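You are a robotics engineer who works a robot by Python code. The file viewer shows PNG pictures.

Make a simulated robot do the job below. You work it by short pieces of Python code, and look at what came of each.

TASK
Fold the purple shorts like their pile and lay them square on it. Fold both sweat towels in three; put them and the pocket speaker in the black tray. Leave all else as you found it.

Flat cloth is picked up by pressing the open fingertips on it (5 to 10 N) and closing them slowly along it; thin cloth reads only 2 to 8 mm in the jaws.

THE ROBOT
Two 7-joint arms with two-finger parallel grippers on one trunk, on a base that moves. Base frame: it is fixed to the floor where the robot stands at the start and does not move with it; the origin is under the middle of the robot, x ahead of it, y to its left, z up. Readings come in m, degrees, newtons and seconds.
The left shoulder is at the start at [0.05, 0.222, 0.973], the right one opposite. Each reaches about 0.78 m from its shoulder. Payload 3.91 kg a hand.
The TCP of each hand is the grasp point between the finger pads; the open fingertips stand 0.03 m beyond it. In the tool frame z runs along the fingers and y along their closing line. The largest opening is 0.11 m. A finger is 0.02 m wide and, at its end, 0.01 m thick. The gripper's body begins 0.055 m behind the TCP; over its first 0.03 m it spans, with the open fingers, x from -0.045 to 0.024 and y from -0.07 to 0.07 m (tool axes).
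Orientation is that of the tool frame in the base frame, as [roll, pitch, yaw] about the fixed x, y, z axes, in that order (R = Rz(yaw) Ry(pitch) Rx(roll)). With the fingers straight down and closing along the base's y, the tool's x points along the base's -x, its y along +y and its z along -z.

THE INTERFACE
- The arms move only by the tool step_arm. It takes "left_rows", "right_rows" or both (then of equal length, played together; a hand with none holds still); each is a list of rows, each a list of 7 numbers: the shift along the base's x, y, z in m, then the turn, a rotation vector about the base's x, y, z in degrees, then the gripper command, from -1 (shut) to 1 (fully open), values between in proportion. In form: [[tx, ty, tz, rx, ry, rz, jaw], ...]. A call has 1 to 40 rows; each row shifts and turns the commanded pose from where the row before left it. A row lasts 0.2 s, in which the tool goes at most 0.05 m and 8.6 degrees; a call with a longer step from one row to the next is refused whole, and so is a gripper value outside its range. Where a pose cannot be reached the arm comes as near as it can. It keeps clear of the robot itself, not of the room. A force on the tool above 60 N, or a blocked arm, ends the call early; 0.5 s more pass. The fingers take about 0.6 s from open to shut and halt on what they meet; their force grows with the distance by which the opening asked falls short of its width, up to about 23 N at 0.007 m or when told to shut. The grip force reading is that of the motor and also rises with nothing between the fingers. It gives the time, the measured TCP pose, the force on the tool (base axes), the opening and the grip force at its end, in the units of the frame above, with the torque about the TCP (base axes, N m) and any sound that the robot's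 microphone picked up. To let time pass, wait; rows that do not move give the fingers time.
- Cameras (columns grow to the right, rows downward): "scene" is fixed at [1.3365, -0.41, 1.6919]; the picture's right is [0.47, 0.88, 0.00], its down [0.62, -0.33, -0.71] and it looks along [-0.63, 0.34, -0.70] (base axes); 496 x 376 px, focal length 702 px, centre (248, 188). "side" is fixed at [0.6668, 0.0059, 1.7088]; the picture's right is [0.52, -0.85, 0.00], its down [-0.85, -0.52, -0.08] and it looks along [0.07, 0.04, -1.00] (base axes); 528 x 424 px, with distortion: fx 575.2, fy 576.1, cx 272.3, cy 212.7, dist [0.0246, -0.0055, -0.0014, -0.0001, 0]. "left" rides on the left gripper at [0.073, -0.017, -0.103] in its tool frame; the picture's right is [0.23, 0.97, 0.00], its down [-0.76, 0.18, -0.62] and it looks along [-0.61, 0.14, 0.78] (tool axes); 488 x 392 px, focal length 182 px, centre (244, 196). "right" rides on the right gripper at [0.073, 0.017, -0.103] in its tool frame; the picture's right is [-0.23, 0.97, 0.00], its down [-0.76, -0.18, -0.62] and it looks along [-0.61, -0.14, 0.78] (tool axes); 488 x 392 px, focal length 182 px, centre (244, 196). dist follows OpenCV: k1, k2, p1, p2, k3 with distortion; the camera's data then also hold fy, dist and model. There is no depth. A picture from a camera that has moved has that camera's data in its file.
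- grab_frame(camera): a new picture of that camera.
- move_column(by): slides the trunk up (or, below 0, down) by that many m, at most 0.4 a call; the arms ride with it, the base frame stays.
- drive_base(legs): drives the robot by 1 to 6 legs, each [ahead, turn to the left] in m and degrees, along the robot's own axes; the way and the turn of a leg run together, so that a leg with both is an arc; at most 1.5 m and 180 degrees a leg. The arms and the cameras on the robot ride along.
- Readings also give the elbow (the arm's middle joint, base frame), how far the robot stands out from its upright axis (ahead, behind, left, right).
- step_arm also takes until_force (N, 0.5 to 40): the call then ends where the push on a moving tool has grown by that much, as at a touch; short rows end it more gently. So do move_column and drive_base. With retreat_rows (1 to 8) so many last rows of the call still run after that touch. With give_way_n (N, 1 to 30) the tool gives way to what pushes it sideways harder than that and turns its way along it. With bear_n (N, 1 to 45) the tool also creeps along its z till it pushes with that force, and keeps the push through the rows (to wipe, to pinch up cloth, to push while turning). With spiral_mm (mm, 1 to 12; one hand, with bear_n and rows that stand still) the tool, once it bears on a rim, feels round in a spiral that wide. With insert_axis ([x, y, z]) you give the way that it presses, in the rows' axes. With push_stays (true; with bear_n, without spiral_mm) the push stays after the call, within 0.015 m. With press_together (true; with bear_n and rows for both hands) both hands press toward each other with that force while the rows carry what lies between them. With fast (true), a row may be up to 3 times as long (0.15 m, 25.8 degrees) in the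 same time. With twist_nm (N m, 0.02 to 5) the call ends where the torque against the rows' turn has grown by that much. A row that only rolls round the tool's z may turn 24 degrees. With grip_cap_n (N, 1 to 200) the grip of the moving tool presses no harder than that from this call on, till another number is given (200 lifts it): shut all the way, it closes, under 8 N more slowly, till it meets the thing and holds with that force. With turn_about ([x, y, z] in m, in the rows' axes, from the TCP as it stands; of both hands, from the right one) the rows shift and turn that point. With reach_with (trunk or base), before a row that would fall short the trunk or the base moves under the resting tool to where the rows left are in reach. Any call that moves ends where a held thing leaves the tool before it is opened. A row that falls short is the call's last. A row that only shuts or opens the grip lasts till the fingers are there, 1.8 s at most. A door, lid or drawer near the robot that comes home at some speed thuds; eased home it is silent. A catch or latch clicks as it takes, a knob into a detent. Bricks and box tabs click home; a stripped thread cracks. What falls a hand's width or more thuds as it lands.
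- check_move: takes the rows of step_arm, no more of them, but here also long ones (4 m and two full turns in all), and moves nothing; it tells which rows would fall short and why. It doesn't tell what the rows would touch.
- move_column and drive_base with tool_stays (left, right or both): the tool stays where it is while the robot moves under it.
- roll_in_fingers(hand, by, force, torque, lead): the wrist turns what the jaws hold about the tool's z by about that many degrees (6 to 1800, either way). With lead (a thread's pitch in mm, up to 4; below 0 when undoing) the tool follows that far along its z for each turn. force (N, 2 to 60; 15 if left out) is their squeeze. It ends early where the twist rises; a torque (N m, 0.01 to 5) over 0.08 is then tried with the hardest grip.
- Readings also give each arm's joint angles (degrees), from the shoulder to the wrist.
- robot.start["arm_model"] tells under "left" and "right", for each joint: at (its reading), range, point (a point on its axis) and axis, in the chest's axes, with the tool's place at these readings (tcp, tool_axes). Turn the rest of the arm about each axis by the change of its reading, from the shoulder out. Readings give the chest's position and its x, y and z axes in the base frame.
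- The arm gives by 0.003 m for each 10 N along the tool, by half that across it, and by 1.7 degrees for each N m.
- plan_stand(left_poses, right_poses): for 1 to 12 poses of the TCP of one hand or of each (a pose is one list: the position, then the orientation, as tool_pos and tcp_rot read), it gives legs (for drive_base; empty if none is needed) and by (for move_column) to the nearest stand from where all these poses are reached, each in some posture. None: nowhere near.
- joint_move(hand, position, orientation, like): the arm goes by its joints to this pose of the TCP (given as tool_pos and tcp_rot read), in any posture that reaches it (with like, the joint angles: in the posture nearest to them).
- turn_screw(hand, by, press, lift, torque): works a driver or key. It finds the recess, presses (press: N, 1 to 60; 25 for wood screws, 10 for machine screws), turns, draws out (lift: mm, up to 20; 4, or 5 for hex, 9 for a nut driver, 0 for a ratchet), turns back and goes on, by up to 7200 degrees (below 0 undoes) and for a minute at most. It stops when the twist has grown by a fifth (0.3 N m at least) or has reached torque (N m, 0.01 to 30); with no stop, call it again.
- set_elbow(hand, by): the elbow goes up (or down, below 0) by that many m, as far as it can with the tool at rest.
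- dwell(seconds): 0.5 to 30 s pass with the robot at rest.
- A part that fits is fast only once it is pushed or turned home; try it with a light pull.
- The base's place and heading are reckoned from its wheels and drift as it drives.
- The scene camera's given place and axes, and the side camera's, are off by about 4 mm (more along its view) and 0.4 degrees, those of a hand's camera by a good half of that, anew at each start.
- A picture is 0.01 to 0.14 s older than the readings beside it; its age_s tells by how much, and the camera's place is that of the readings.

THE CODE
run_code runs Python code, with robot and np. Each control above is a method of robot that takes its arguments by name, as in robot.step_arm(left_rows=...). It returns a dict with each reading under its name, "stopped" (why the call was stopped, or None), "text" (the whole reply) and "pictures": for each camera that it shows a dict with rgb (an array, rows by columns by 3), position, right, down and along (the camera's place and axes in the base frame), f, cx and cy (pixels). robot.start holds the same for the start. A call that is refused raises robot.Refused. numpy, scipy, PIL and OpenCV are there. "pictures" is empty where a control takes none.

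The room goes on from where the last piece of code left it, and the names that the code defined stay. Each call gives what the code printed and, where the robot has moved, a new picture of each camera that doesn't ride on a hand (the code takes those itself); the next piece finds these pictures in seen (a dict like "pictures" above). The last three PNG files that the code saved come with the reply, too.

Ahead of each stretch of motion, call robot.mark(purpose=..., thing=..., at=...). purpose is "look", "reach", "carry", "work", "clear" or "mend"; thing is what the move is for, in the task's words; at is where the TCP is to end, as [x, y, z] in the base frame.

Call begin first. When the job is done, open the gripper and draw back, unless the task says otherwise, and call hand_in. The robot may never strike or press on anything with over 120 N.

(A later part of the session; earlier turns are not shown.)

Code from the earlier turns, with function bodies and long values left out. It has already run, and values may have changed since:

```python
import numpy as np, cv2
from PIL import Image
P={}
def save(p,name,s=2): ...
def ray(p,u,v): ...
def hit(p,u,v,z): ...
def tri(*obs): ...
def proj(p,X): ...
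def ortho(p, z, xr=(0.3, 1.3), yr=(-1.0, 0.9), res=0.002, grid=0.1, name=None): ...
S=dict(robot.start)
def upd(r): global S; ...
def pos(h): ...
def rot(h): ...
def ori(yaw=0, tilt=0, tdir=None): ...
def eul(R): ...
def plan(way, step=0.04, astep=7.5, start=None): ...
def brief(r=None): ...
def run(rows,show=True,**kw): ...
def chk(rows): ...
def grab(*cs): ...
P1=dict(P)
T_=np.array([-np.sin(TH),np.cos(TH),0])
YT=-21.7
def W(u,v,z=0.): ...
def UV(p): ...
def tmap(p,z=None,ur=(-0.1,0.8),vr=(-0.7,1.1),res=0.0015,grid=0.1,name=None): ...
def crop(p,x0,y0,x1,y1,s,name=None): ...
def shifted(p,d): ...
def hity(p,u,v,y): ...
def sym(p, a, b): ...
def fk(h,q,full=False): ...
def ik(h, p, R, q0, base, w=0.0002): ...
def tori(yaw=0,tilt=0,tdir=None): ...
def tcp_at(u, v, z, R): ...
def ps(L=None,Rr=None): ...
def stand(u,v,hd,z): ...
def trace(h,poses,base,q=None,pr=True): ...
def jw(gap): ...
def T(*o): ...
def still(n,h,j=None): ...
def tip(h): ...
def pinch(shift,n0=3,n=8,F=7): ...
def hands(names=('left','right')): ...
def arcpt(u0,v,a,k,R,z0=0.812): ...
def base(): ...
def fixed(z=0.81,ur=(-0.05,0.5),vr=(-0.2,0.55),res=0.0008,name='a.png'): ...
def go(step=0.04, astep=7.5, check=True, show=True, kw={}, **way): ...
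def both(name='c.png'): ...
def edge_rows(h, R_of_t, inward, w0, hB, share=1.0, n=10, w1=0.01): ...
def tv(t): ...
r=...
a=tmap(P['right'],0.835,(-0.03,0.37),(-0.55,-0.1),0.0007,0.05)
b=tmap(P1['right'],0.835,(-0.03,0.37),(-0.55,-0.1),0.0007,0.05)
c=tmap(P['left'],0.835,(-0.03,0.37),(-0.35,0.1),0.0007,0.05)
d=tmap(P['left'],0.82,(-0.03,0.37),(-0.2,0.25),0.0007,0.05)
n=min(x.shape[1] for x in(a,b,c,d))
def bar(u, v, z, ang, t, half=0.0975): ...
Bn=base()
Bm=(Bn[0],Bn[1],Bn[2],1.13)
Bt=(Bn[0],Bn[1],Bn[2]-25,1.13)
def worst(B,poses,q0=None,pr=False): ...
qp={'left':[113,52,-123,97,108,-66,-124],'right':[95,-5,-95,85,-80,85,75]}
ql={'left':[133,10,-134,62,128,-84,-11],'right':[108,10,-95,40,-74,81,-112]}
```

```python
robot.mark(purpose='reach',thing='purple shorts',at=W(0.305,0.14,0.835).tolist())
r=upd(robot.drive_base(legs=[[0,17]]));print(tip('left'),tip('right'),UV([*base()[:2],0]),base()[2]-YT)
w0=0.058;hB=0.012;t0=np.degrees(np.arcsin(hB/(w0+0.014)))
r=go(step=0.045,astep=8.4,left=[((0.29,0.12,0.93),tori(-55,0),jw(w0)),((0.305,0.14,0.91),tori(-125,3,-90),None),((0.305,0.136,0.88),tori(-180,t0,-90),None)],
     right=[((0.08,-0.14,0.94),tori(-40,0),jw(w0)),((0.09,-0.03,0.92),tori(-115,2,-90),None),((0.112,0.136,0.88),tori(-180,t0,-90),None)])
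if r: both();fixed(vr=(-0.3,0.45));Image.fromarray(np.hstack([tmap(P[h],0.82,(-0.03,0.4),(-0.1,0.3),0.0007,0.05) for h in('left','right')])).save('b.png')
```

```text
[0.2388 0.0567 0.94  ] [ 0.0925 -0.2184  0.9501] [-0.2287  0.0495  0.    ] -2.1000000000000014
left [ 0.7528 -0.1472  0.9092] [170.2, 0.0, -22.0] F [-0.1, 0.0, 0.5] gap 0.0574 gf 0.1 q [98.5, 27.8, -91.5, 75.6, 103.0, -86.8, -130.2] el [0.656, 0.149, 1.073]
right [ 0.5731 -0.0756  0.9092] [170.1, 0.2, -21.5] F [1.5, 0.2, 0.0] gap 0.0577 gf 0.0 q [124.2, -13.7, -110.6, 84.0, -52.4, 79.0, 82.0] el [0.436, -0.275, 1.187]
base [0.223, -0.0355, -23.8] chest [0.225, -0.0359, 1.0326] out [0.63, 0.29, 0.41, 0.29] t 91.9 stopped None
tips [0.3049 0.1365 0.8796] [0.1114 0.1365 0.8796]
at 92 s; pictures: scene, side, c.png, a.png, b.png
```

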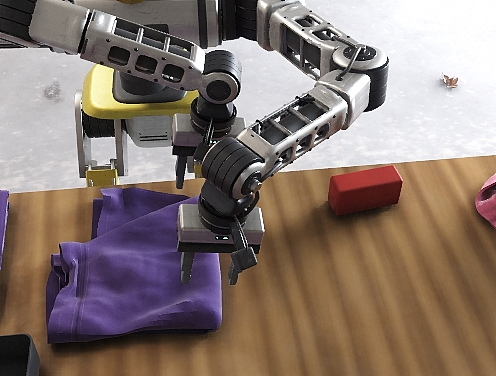

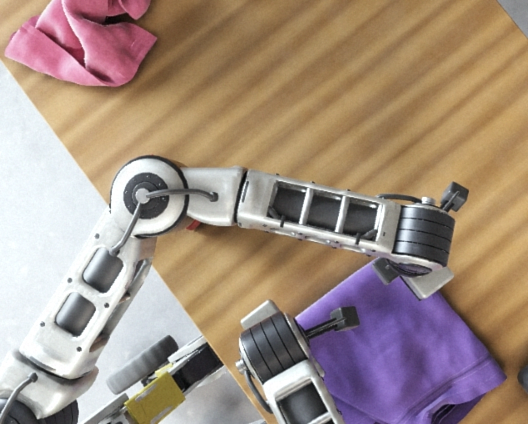

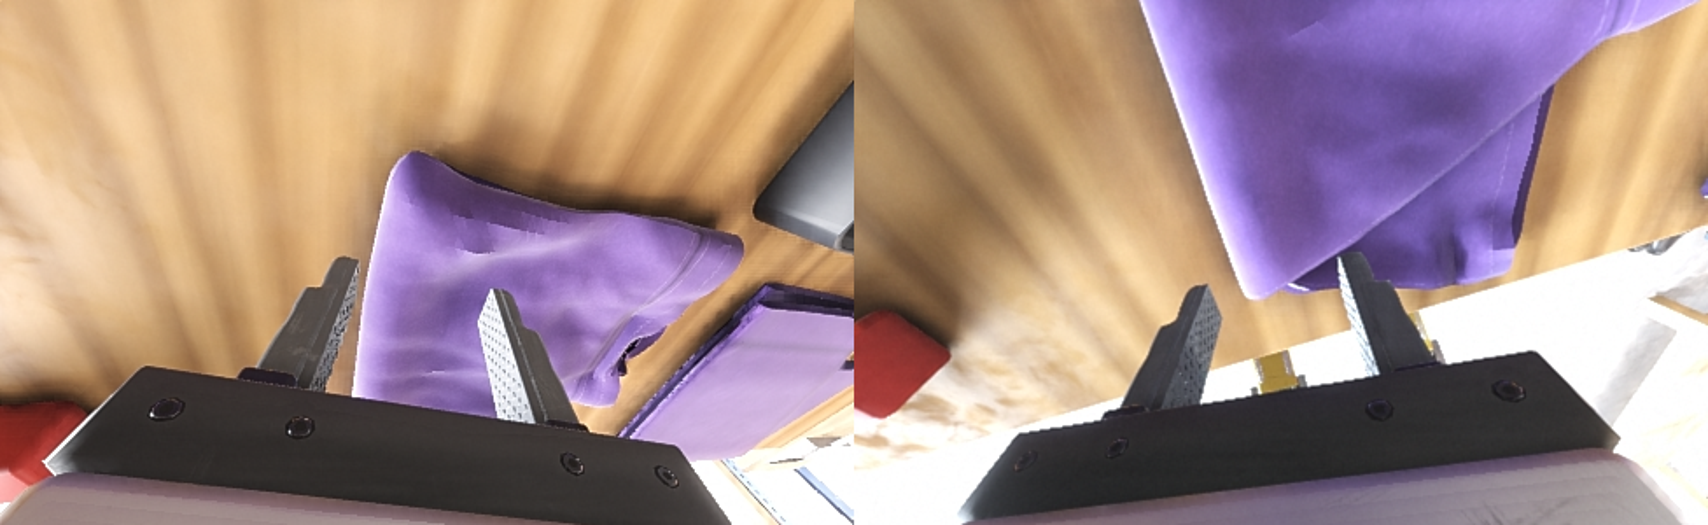

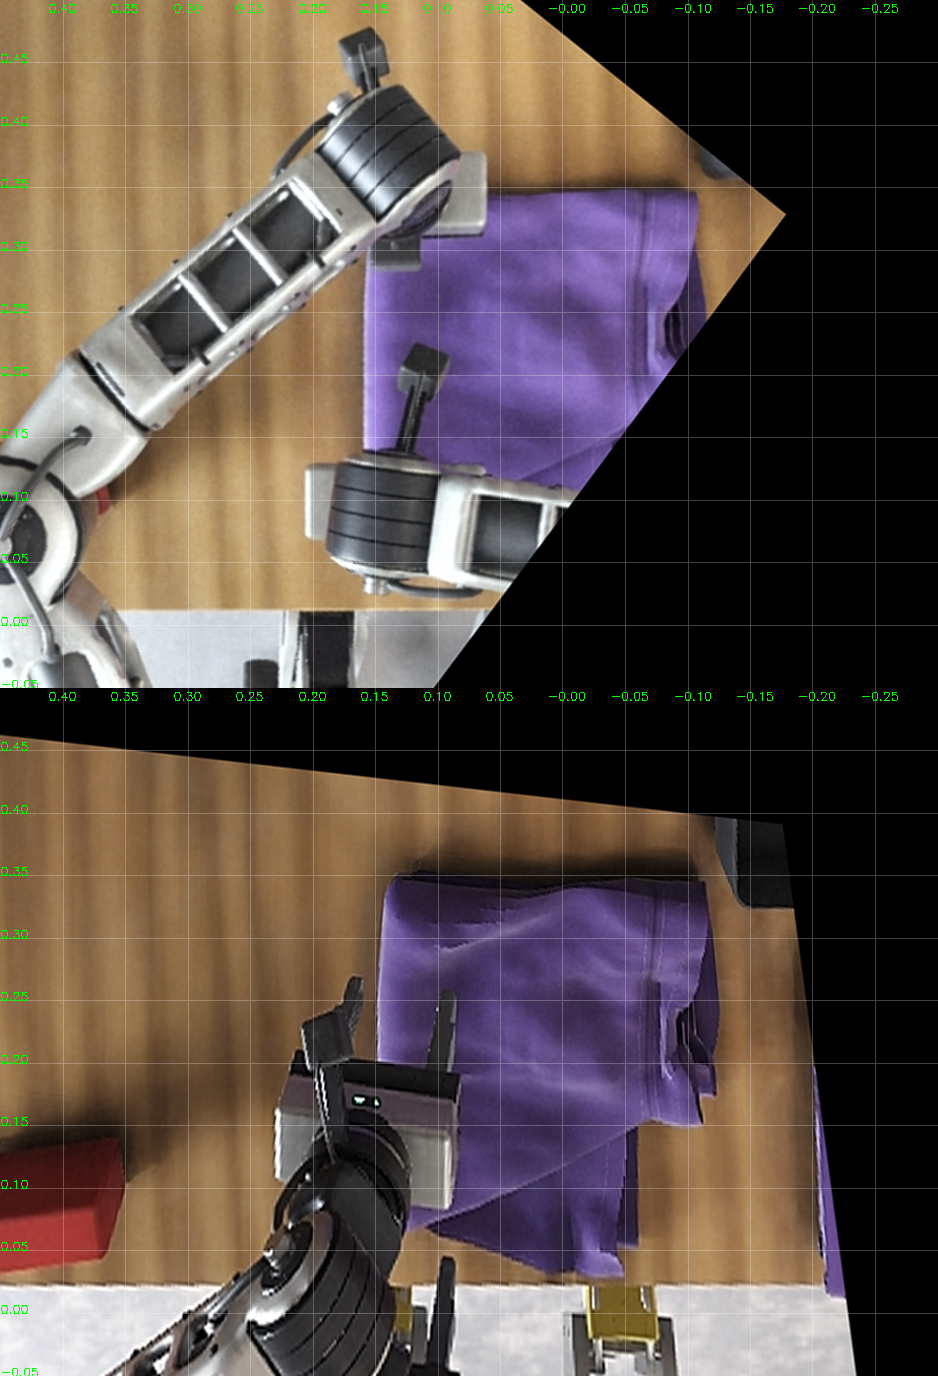

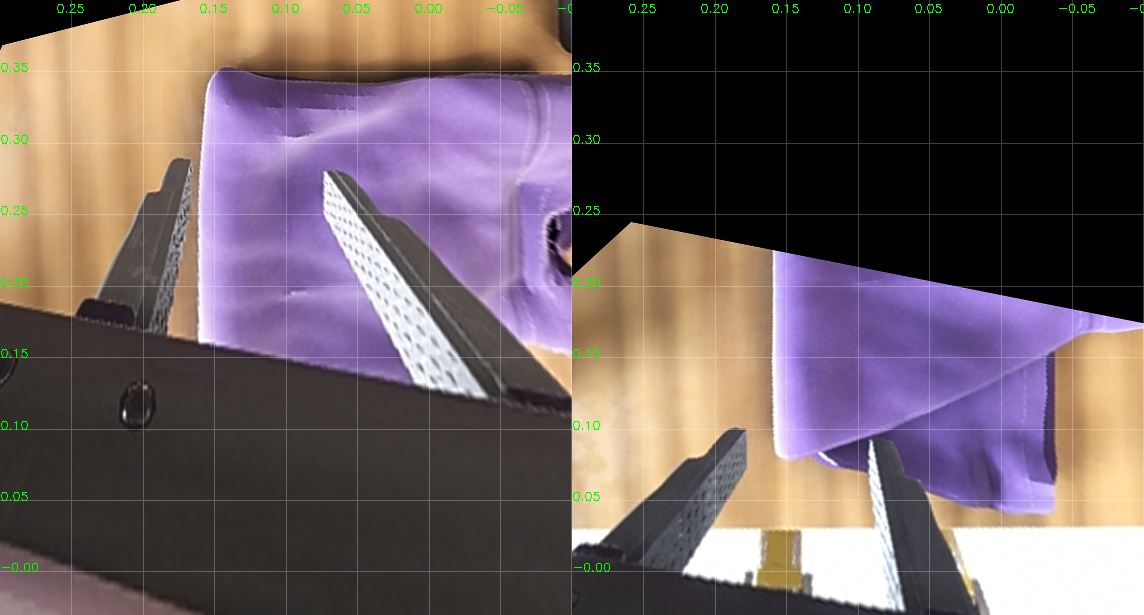

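```python
r=go(left=[((0.303,0.136,0.84),None,None),((0.303,0.136,0.817),None,None,2)],right=[((0.114,0.136,0.84),None,None),((0.114,0.136,0.817),None,None,2)])
r=run({h:still(8,h) for h in('left','right')},bear_n=9,insert_axis=[0,0,-1]);print(tip('left'),tip('right'));both('b.png')
if max(tip('left')[2],tip('right')[2])<0.811:
    def edge_rows(h,R_of_t,inward,w0,hB,share=1.0,n=10,w1=0.010,smax=0.38):
        rows=[];tt=lambda w:np.degrees(np.arcsin(min(smax,hB/(w+0.014))))
        def tcp(w):
            t=tt(w);R=R_of_t(t)
            tp=inward*share*(w0-w)/2+np.array([0,0,(w/2+0.007)*np.sin(np.radians(t))])
            return tp-0.03*R.apply([0,0,1.]),R
        p0,Ra=tcp(w0)
        for k in range(1,n+1):
            w=w0+(w1-w0)*k/n;p,R=tcp(w)
            rows.append([*map(float,p-p0),*map(float,(R*Ra.inv()).as_rotvec(degrees=True)),float(jw(w))]);p0,Ra=p,R
        return rows+still(3,h,-1)
    rows={h:edge_rows(h,lambda t:tori(180,t,-90),-T_,w0,hB,share=0.7,w1=0.013) for h in('left','right')}
    c=chk(rows)
    if 'every row' in c['text']:
        r=run(rows,bear_n=9,insert_axis=[0,0,-1]);print(tip('left'),tip('right'))
        both();grab('scene');crop(P['scene'],0,150,380,376,4,'a.png')
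```

```text
left [ 0.7505 -0.1476  0.8476] [170.2, 0.0, -21.8] F [0.8, -2.1, 1.2] gap 0.0574 gf 0.1 q [93.7, 28.4, -95.4, 77.6, 100.2, -79.5, -129.8] el [0.658, 0.151, 1.0481]
right [ 0.575  -0.0769  0.847 ] [170.2, 0.2, -21.3] F [0.3, -2.3, -0.6] gap 0.0577 gf 0.0 q [118.3, -16.1, -116.1, 85.1, -56.7, 72.1, 83.9] el [0.451, -0.269, 1.158]
base [0.223, -0.0355, -23.8] chest [0.2248, -0.0358, 1.0325] out [0.62, 0.29, 0.41, 0.29] t 93.0 stopped None
tips [0.3029 0.1352 0.818 ] [0.1136 0.136  0.8174]
left [ 0.7503 -0.1477  0.8361] [170.4, -0.2, -21.8] F [1.5, -0.2, 10.1] gap 0.0574 gf 0.0 q [92.3, 28.2, -95.7, 77.5, 99.0, -78.5, -129.8] el [0.658, 0.151, 1.042]
right [ 0.5754 -0.0769  0.8367] [170.4, -0.1, -21.8] F [0.4, -3.7, 8.8] gap 0.0571 gf 0.0 q [117.3, -16.6, -117.2, 85.0, -57.6, 70.7, 84.7] el [0.454, -0.268, 1.153]
base [0.223, -0.0355, -23.8] chest [0.2239, -0.0357, 1.0327] out [0.62, 0.29, 0.41, 0.29] t 94.8 stopped None
[0.3028 0.1352 0.8065] [0.1141 0.1363 0.8071]
every row is in reach
left [ 0.7469 -0.1557  0.835 ] [157.1, -0.1, -21.7] F [2.1, 2.0, 8.6] gap 0.011 gf 22.8 q [87.0, 33.2, -89.7, 79.2, 103.6, -71.4, -134.7] el [0.657, 0.176, 1.019]
right [ 0.572  -0.0845  0.8363] [157.5, -0.3, -21.5] F [1.2, -0.7, 8.4] gap 0.0104 gf 22.0 q [116.9, -24.1, -119.8, 77.0, -55.3, 82.5, 82.6] el [0.456, -0.231, 1.143]
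base [0.223, -0.0355, -23.8] chest [0.2241, -0.0354, 1.0325] out [0.62, 0.29, 0.43, 0.29] t 98.1 stopped None
[0.3026 0.1198 0.8074] [0.1139 0.1215 0.8086]
at 99 s; pictures: scene, side, b.png, c.png, a.png
```

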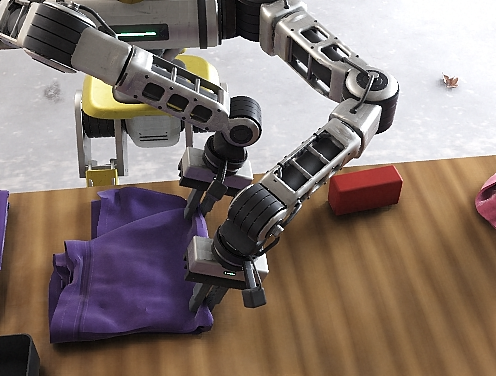

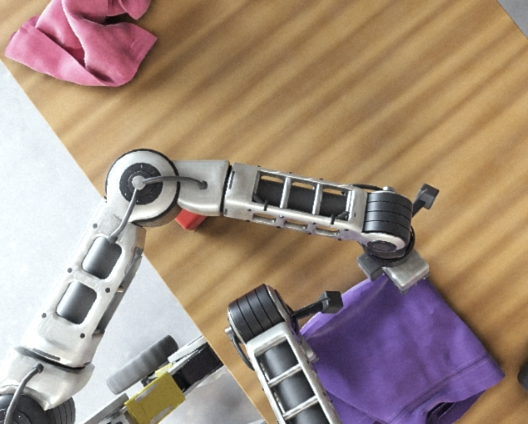

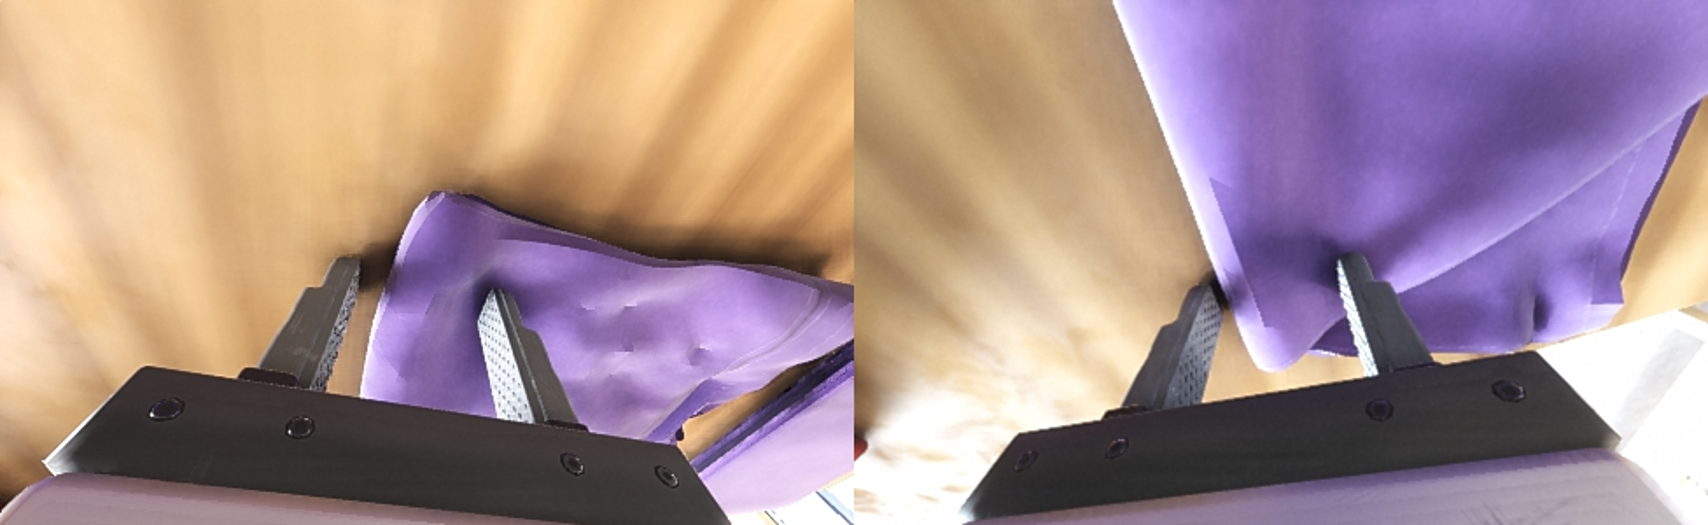

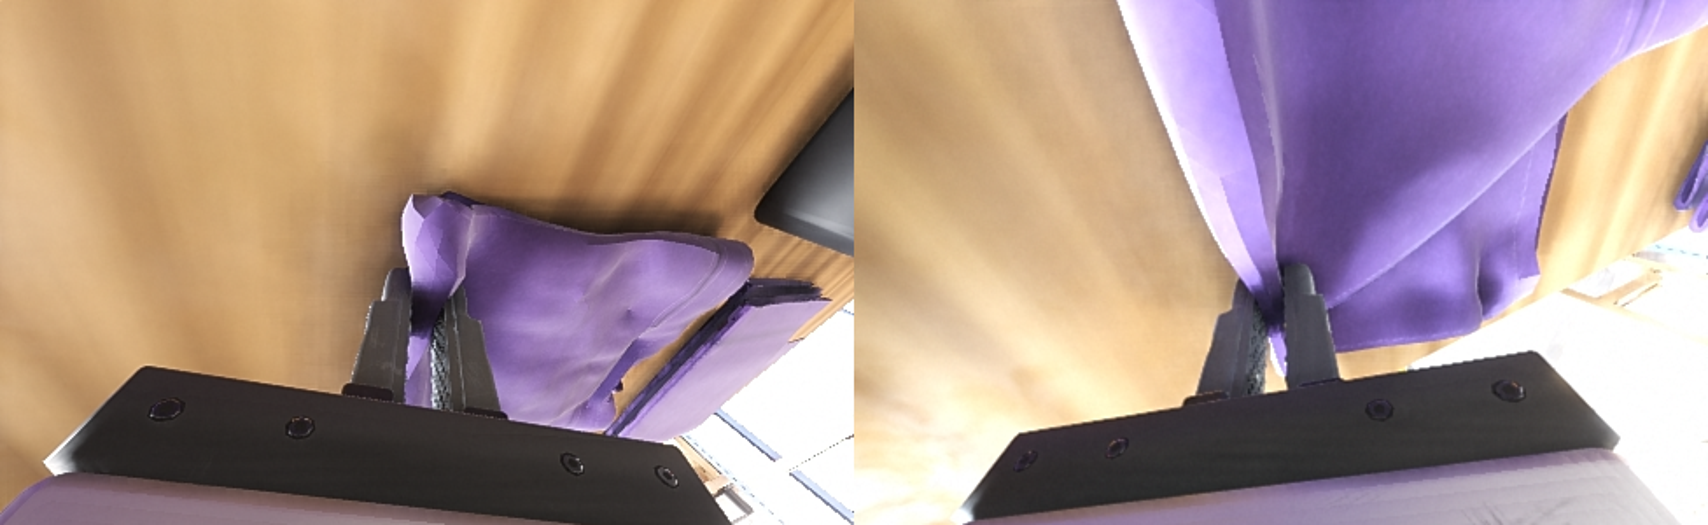

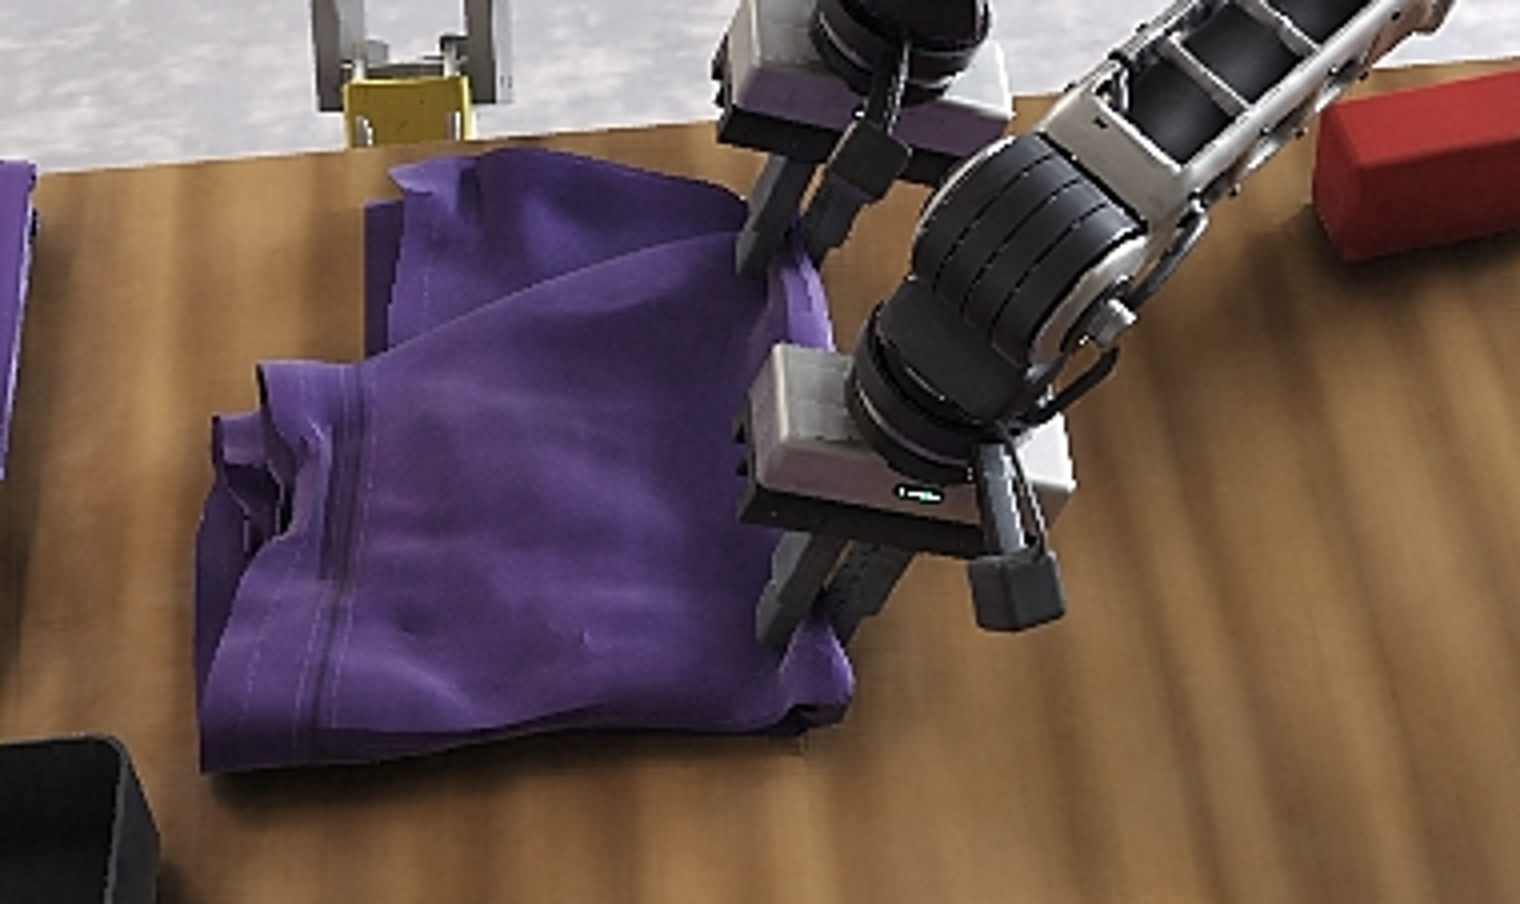

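```python
HALF=0.0944
def gobar(ws,**k):
    L=[];Rr=[]
    for a in ws:
        l,r_=bar(*a[:5],half=HALF);j=a[5] if len(a)>5 else None
        L.append((l[0],l[1],j,*a[6:]));Rr.append((r_[0],r_[1],j,*a[6:]))
    return go(left=L,right=Rr,**k)
robot.mark(purpose='carry',thing='purple shorts',at=W(0.04,-0.23,0.88).tolist())
r=gobar([(0.2083,0.112,0.85,0,20),(0.2083,0.08,0.92,0,14),(0.2083,0.04,0.99,0,8)],step=0.03)
if r:
    r=upd(robot.move_column(by=0.10));brief();print(tip('left'),tip('right'))
    both();grab('scene');crop(P['scene'],0,100,380,376,4,'a.png')
```

```text
left [ 0.7155 -0.2371  1.0132] [172.5, 0.0, -21.5] F [0.2, -1.8, -2.2] gap 0.0081 gf 21.6 q [108.3, 6.5, -87.5, 53.8, 107.0, -98.4, -127.6] el [0.625, 0.046, 1.126]
right [ 0.5391 -0.1684  1.0154] [171.8, 0.4, -21.6] F [0.8, -0.1, -0.6] gap 0.0075 gf 21.8 q [130.4, 8.8, -100.9, 95.5, -51.7, 92.0, 78.3] el [0.38, -0.3761, 1.222]
base [0.223, -0.0355, -23.8] chest [0.2251, -0.0359, 1.032] out [0.63, 0.29, 0.3, 0.3] t 101.8 stopped None
tips [0.3035 0.0403 0.9835] [0.114  0.0386 0.9857]
left [ 0.7159 -0.2375  1.1119] [172.6, 0.1, -21.5] F [0.1, -1.0, -1.9] gap 0.0081 gf 21.1 q [108.7, 6.5, -88.7, 53.9, 107.9, -97.7, -127.7] el [0.624, 0.046, 1.229]
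right [ 0.539  -0.168   1.1143] [172.2, 0.4, -21.6] F [2.9, -1.6, -0.9] gap 0.0075 gf 22.3 q [130.6, 9.1, -101.2, 96.1, -51.6, 91.1, 78.3] el [0.379, -0.376, 1.323]
base [0.223, -0.0355, -23.8] chest [0.2252, -0.036, 1.1328] out [0.63, 0.29, 0.3, 0.3] t 103.7 stopped None
[0.3039 0.0402 1.0821] [0.1137 0.0391 1.0846]
at 105 s; pictures: scene, side, c.png, a.png
```

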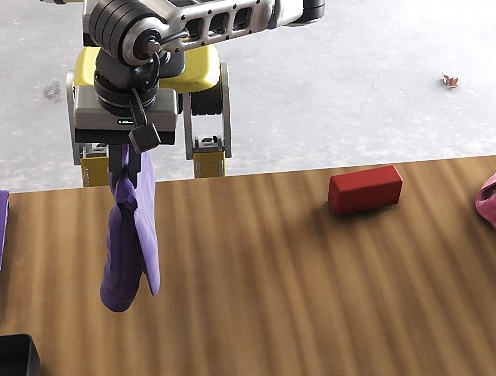

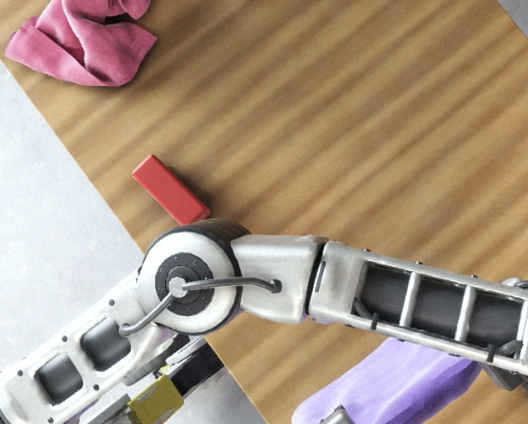

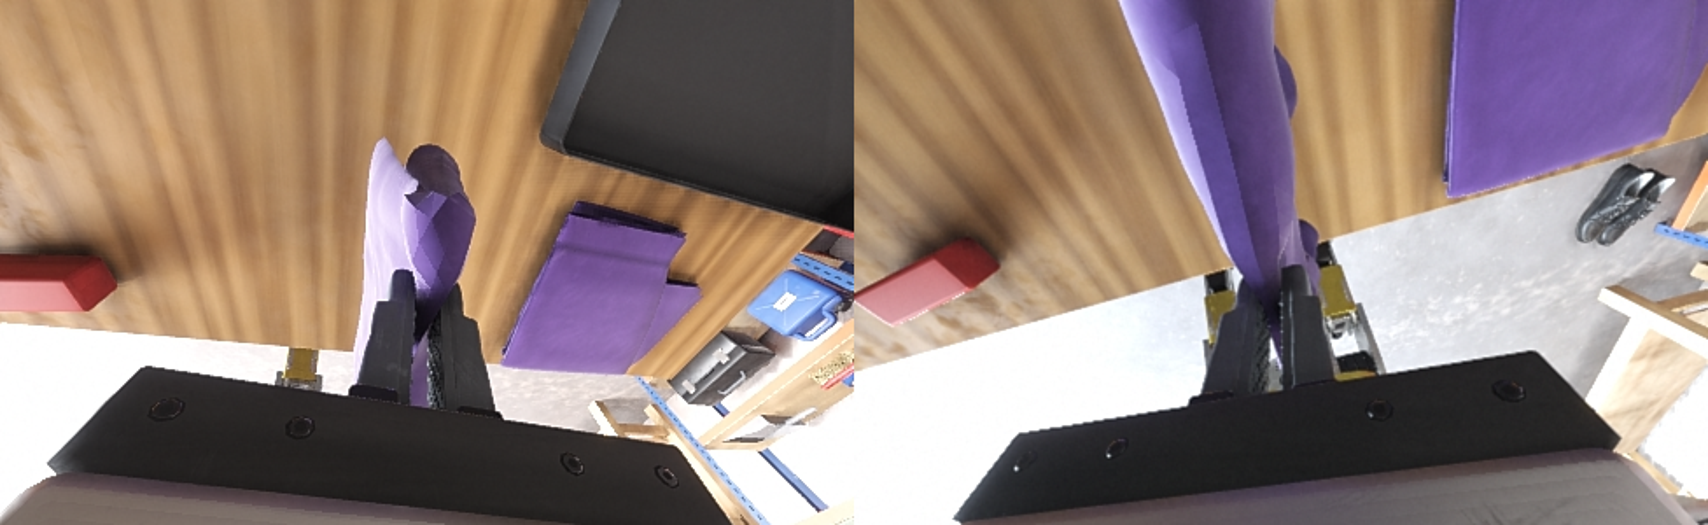

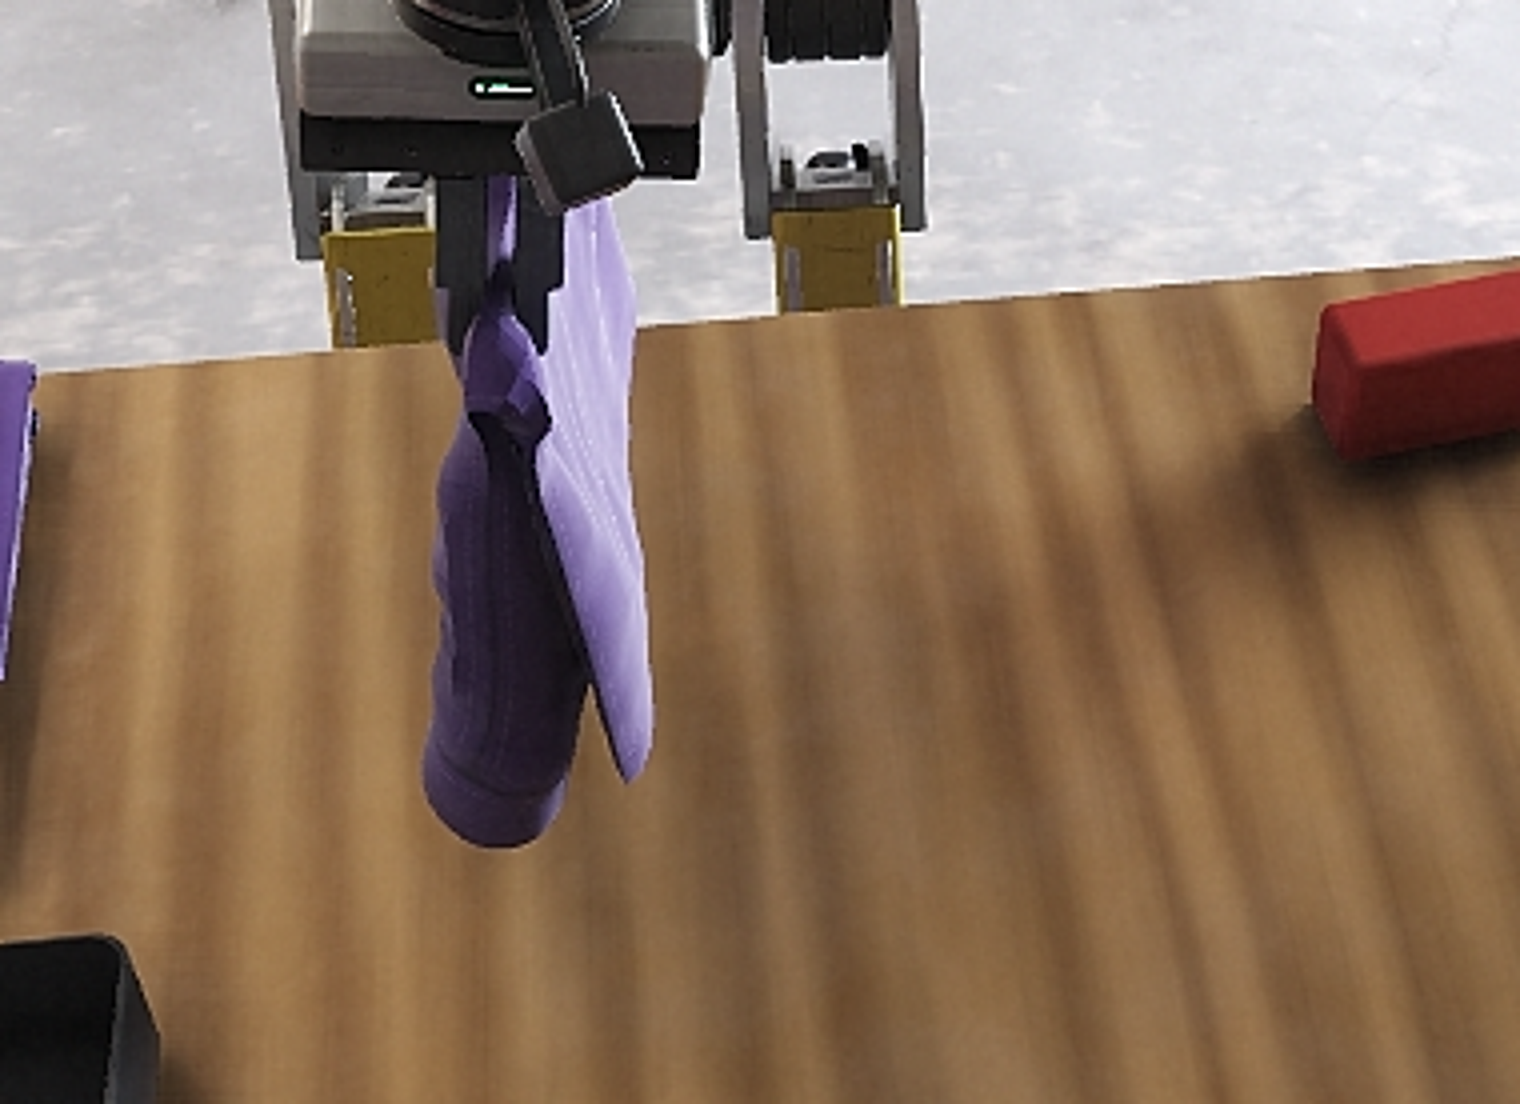

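```python
r=gobar([(0.215,0.025,1.10,25,10),(0.225,0.005,1.105,50,12),(0.24,-0.02,1.105,75,14)],step=0.035,astep=7)
if r:
    r=upd(robot.drive_base(legs=[[0,-28]]));brief();print(tip('left'),tip('right'),UV([*base()[:2],0]),base()[2]-YT)
    both();Image.fromarray(np.hstack([tmap(P[h],0.835,(-0.03,0.4),(-0.55,-0.1),0.0007,0.05) for h in('left','right')])).save('b.png')
```

```text
left [ 0.6826 -0.1936  1.135 ] [165.9, -0.1, 53.1] F [-0.4, -2.7, -2.7] gap 0.0078 gf 20.4 q [118.7, 19.2, -94.2, 83.8, 105.2, -89.5, -38.4] el [0.624, 0.118, 1.27]
right [ 0.5707 -0.345   1.1345] [165.7, -0.2, 53.0] F [2.3, -0.1, -1.1] gap 0.0072 gf 20.5 q [122.1, 36.7, -94.9, 101.4, -75.9, 95.8, -12.8] el [0.311, -0.494, 1.265]
base [0.223, -0.0355, -23.8] chest [0.2251, -0.0359, 1.133] out [0.53, 0.29, 0.36, 0.45] t 111.7 stopped None
tips [0.2639 0.0706 1.1059] [ 0.216  -0.1114  1.1054]
left [ 0.5562 -0.3889  1.1356] [165.9, 0.0, 25.4] F [-1.2, -2.0, -4.1] gap 0.0078 gf 19.3 q [118.7, 19.2, -94.1, 83.8, 105.2, -89.6, -38.2] el [0.649, -0.086, 1.27]
right [ 0.3866 -0.4702  1.1341] [165.7, -0.1, 25.3] F [0.8, -1.4, -1.7] gap 0.0072 gf 21.0 q [122.0, 36.7, -94.8, 101.5, -76.0, 95.8, -12.8] el [0.087, -0.481, 1.264]
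base [0.2239, -0.0362, -51.6] chest [0.2253, -0.0358, 1.133] out [0.53, 0.29, 0.36, 0.44] t 113.7 stopped None
[ 0.2169 -0.1607  1.1065] [ 0.0895 -0.299   1.105 ] [-0.2276  0.0492  0.    ] -29.900000000000002
at 114 s; pictures: scene, side, c.png, b.png
```

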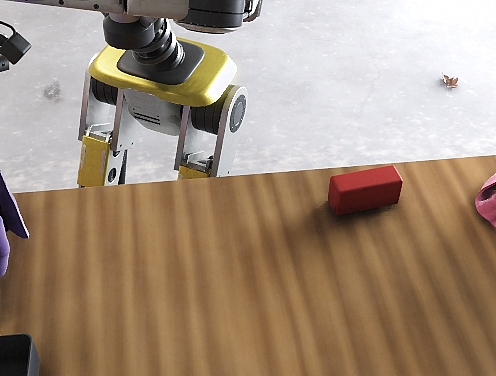

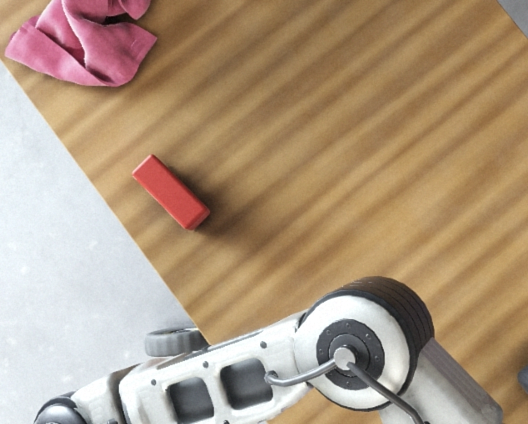

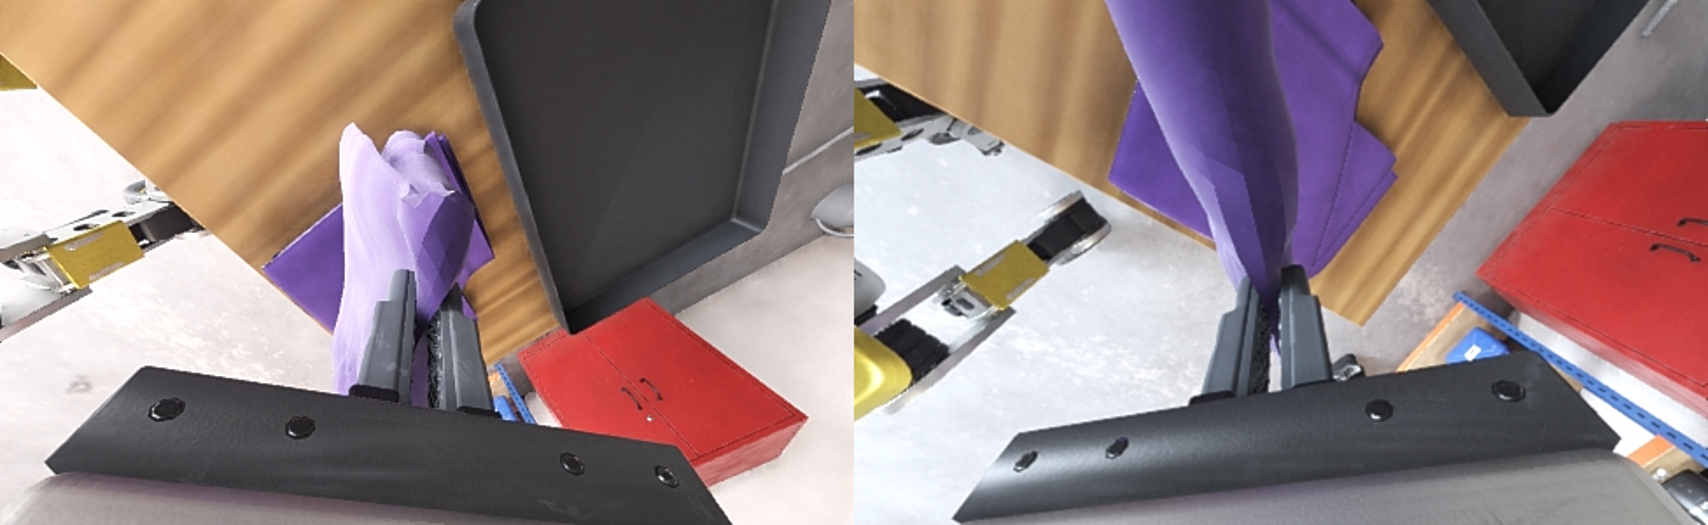

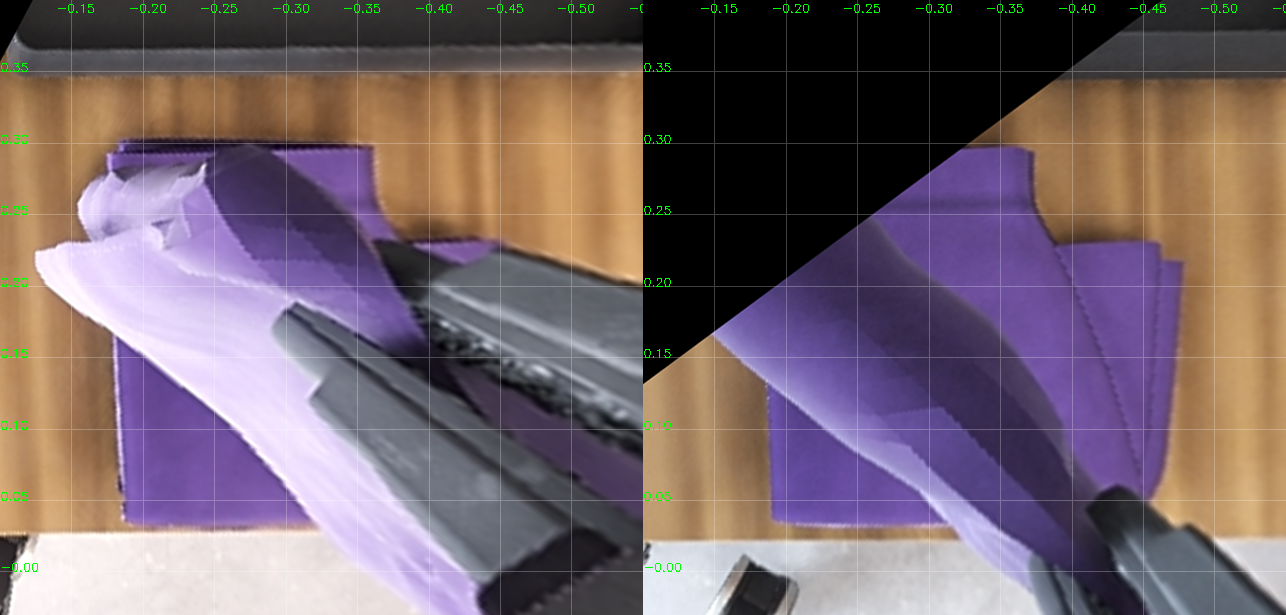

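```python
r=gobar([(0.22,-0.285,1.105,70,22),(0.278,-0.318,1.098,91,30)],step=0.03,astep=6)
if r:
    both('b.png')
    r=gobar([(0.268,-0.318,1.068,91,30),(0.225,-0.319,1.03,91,30),(0.17,-0.321,0.977,91,32),(0.115,-0.323,0.92,91,35),(0.075,-0.324,0.872,91,38)],step=0.025)
    both();Image.fromarray(np.hstack([tmap(P[h],0.85,(-0.03,0.4),(-0.55,-0.1),0.0007,0.05) for h in('left','right')])).save('a.png')
```

```text
left [ 0.5771 -0.471   1.124 ] [150.0, -0.2, 69.2] F [-1.8, -1.5, -2.2] gap 0.0078 gf 20.2 q [118.9, -2.0, -105.8, 59.9, 93.1, -90.8, -1.6] el [0.57, -0.161, 1.271]
right [ 0.5108 -0.6469  1.1234] [150.2, -0.2, 69.2] F [2.0, -1.5, 0.1] gap 0.007 gf 20.6 q [105.6, 22.3, -87.9, 49.4, -82.5, 75.7, -92.7] el [0.176, -0.485, 1.209]
base [0.2239, -0.0362, -51.7] chest [0.2251, -0.0359, 1.1325] out [0.69, 0.29, 0.29, 0.38] t 116.9 stopped None
tips [ 0.2763 -0.2239  1.098 ] [ 0.2797 -0.4119  1.0974]
left [ 0.3831 -0.3996  0.8957] [142.1, 0.5, 69.3] F [-1.5, -1.8, 2.5] gap 0.0075 gf 20.2 q [98.1, -20.6, -112.9, 85.7, 73.6, -92.7, 49.0] el [0.502, -0.225, 1.163]
right [ 0.3158 -0.5763  0.896 ] [141.8, 0.2, 69.3] F [1.2, -1.5, 2.0] gap 0.007 gf 21.3 q [84.7, 71.7, -101.2, 113.3, -110.0, 38.8, -71.6] el [-0.066, -0.472, 1.119]
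base [0.2239, -0.0363, -51.7] chest [0.2251, -0.0358, 1.1328] out [0.51, 0.29, 0.29, 0.56] t 121.4 stopped None
tips [ 0.0731 -0.2295  0.872 ] [ 0.0761 -0.4185  0.8724]
at 122 s; pictures: scene, side, b.png, c.png, a.png
```

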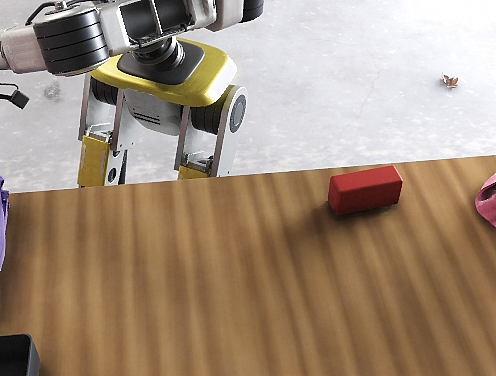

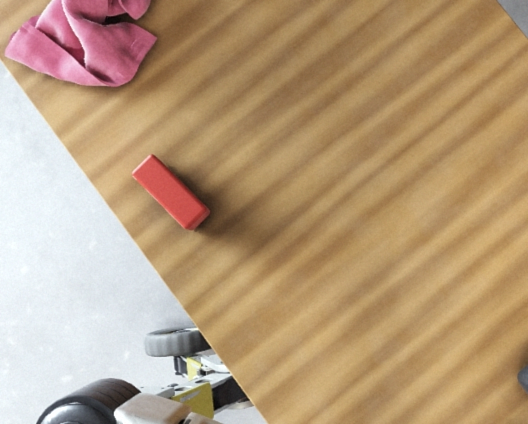

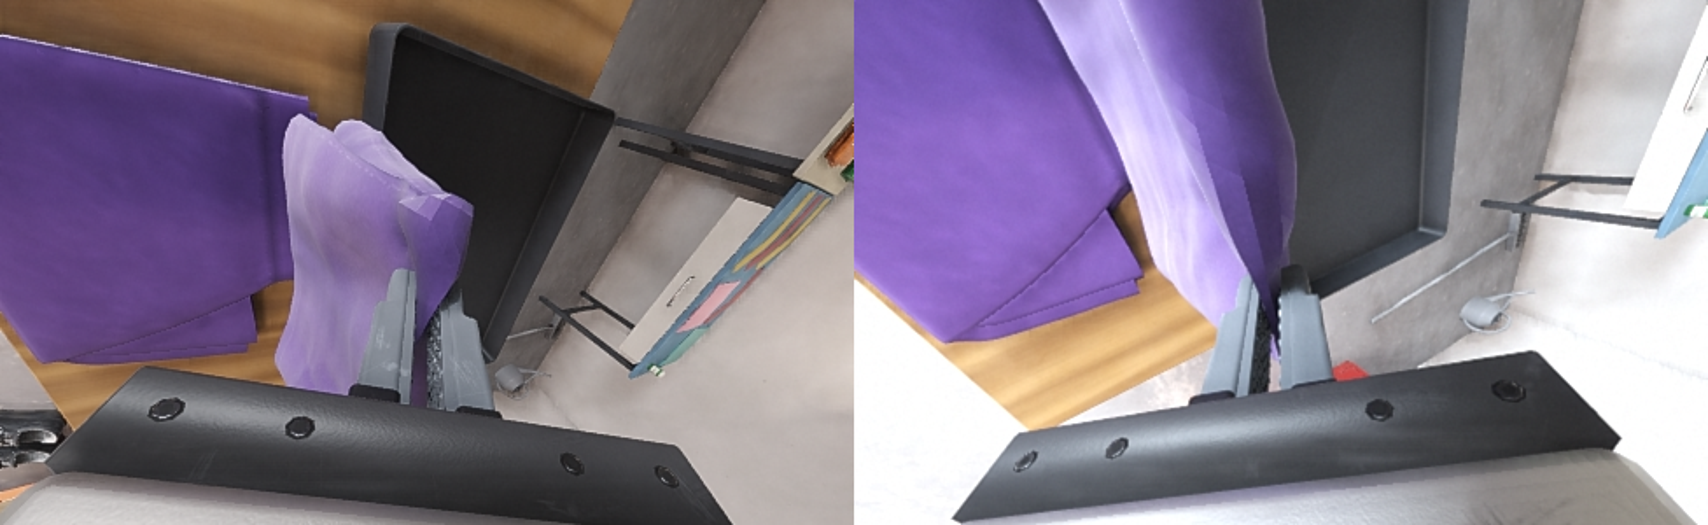

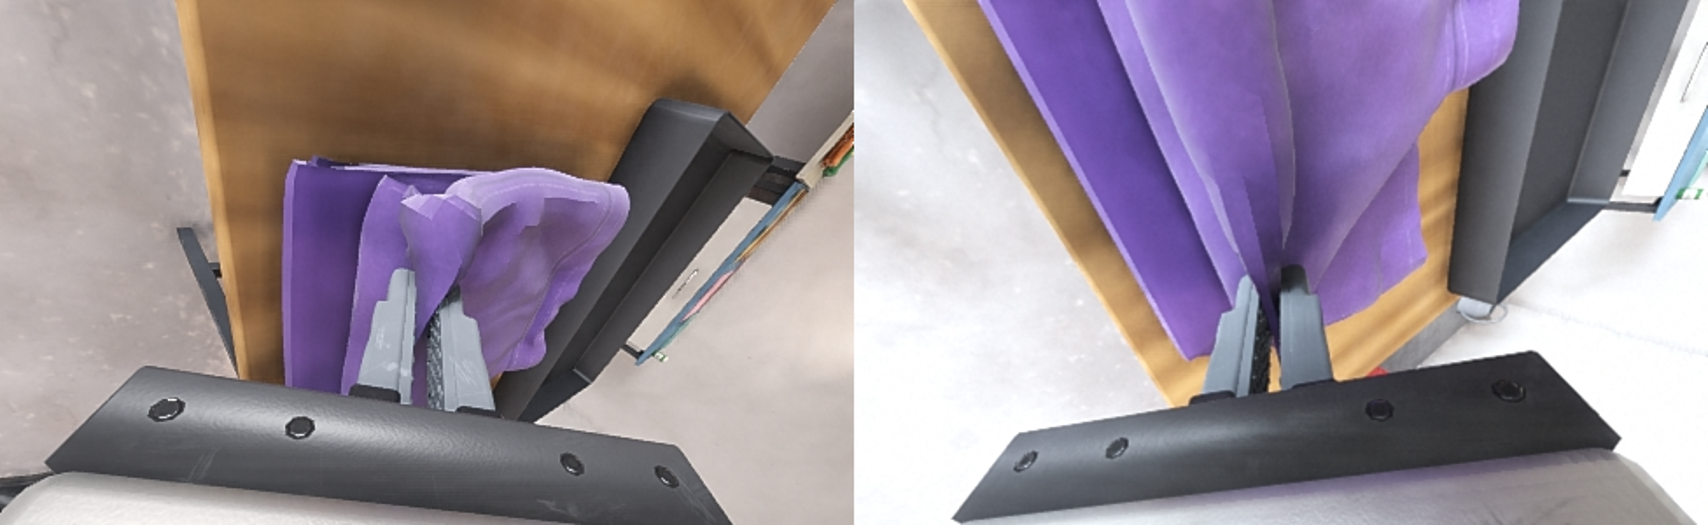

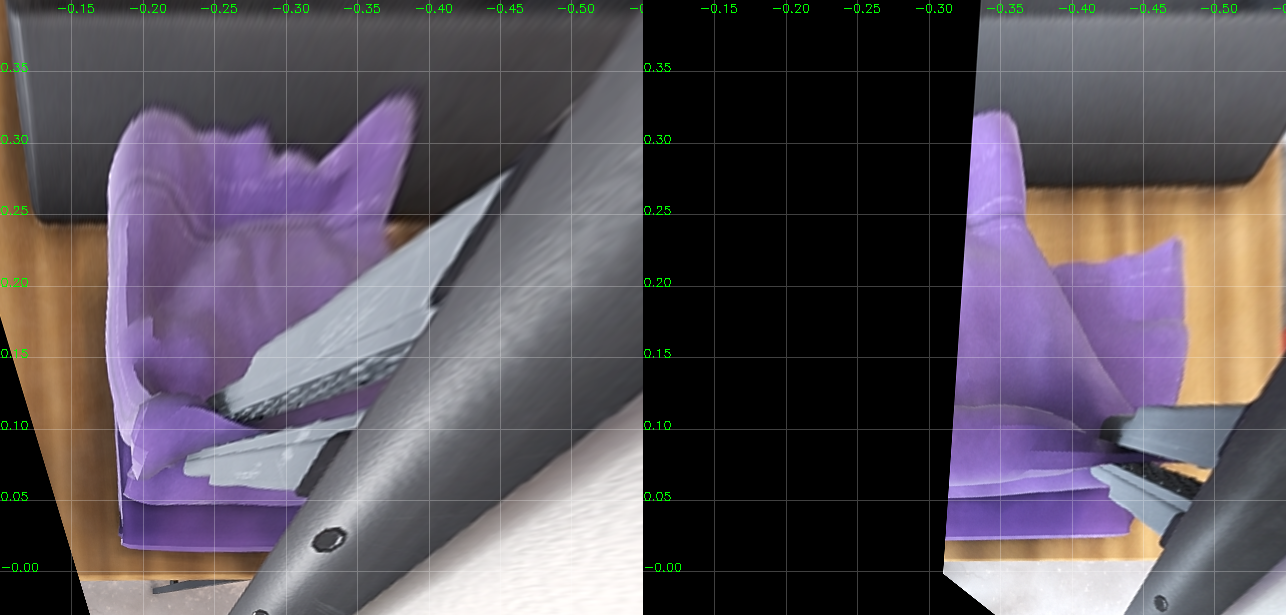

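```python
r=gobar([(0.060,-0.324,0.862,91,40),(0.046,-0.324,0.855,91,42)],step=0.012)
if r:
    both('b.png')
    robot.mark(purpose='clear',thing='purple shorts',at=W(0.0,-0.23,1.0).tolist())
    r=gobar([(0.046,-0.324,0.859,91,40,jw(0.035),3),(0.030,-0.324,0.875,91,36),(0.025,-0.32,0.92,88,25),(0.06,-0.31,1.0,85,12)],step=0.03)
    both();Image.fromarray(np.hstack([tmap(P[h],0.85,(-0.03,0.4),(-0.55,-0.1),0.0007,0.05) for h in('left','right')])).save('a.png')
```

```text
left [ 0.3548 -0.3891  0.877 ] [137.7, -0.2, 69.3] F [-1.0, -1.9, 0.8] gap 0.0078 gf 19.4 q [84.0, -23.5, -107.9, 82.8, 58.8, -106.5, 48.5] el [0.487, -0.228, 1.098]
right [ 0.2875 -0.5651  0.8774] [137.9, 0.1, 69.2] F [2.2, -1.3, 1.1] gap 0.007 gf 20.7 q [80.5, 78.2, -102.9, 117.4, -116.5, 30.5, -70.0] el [-0.095, -0.452, 1.114]
base [0.2239, -0.0363, -51.7] chest [0.2251, -0.0359, 1.1319] out [0.48, 0.29, 0.29, 0.57] t 123.2 stopped None
tips [ 0.0447 -0.2299  0.8548] [ 0.0472 -0.4185  0.8551]
left [ 0.3952 -0.3889  1.0282] [168.2, -0.3, 63.4] F [-1.1, -0.7, 0.7] gap 0.0348 gf 0.1 q [100.3, -3.4, -85.1, 88.3, 89.7, -100.2, 26.2] el [0.581, -0.189, 1.188]
right [ 0.3106 -0.5588  1.0291] [167.9, -0.3, 63.4] F [-0.2, -0.8, 0.2] gap 0.0351 gf 0.0 q [103.3, 58.9, -91.4, 104.6, -84.9, 86.6, -69.0] el [-0.007, -0.495, 1.172]
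base [0.2239, -0.0363, -51.7] chest [0.2251, -0.0359, 1.1331] out [0.51, 0.29, 0.29, 0.53] t 126.4 stopped None
tips [ 0.0681 -0.2156  0.9988] [ 0.0525 -0.4047  0.9998]
at 126 s; pictures: scene, side, b.png, c.png, a.png
```

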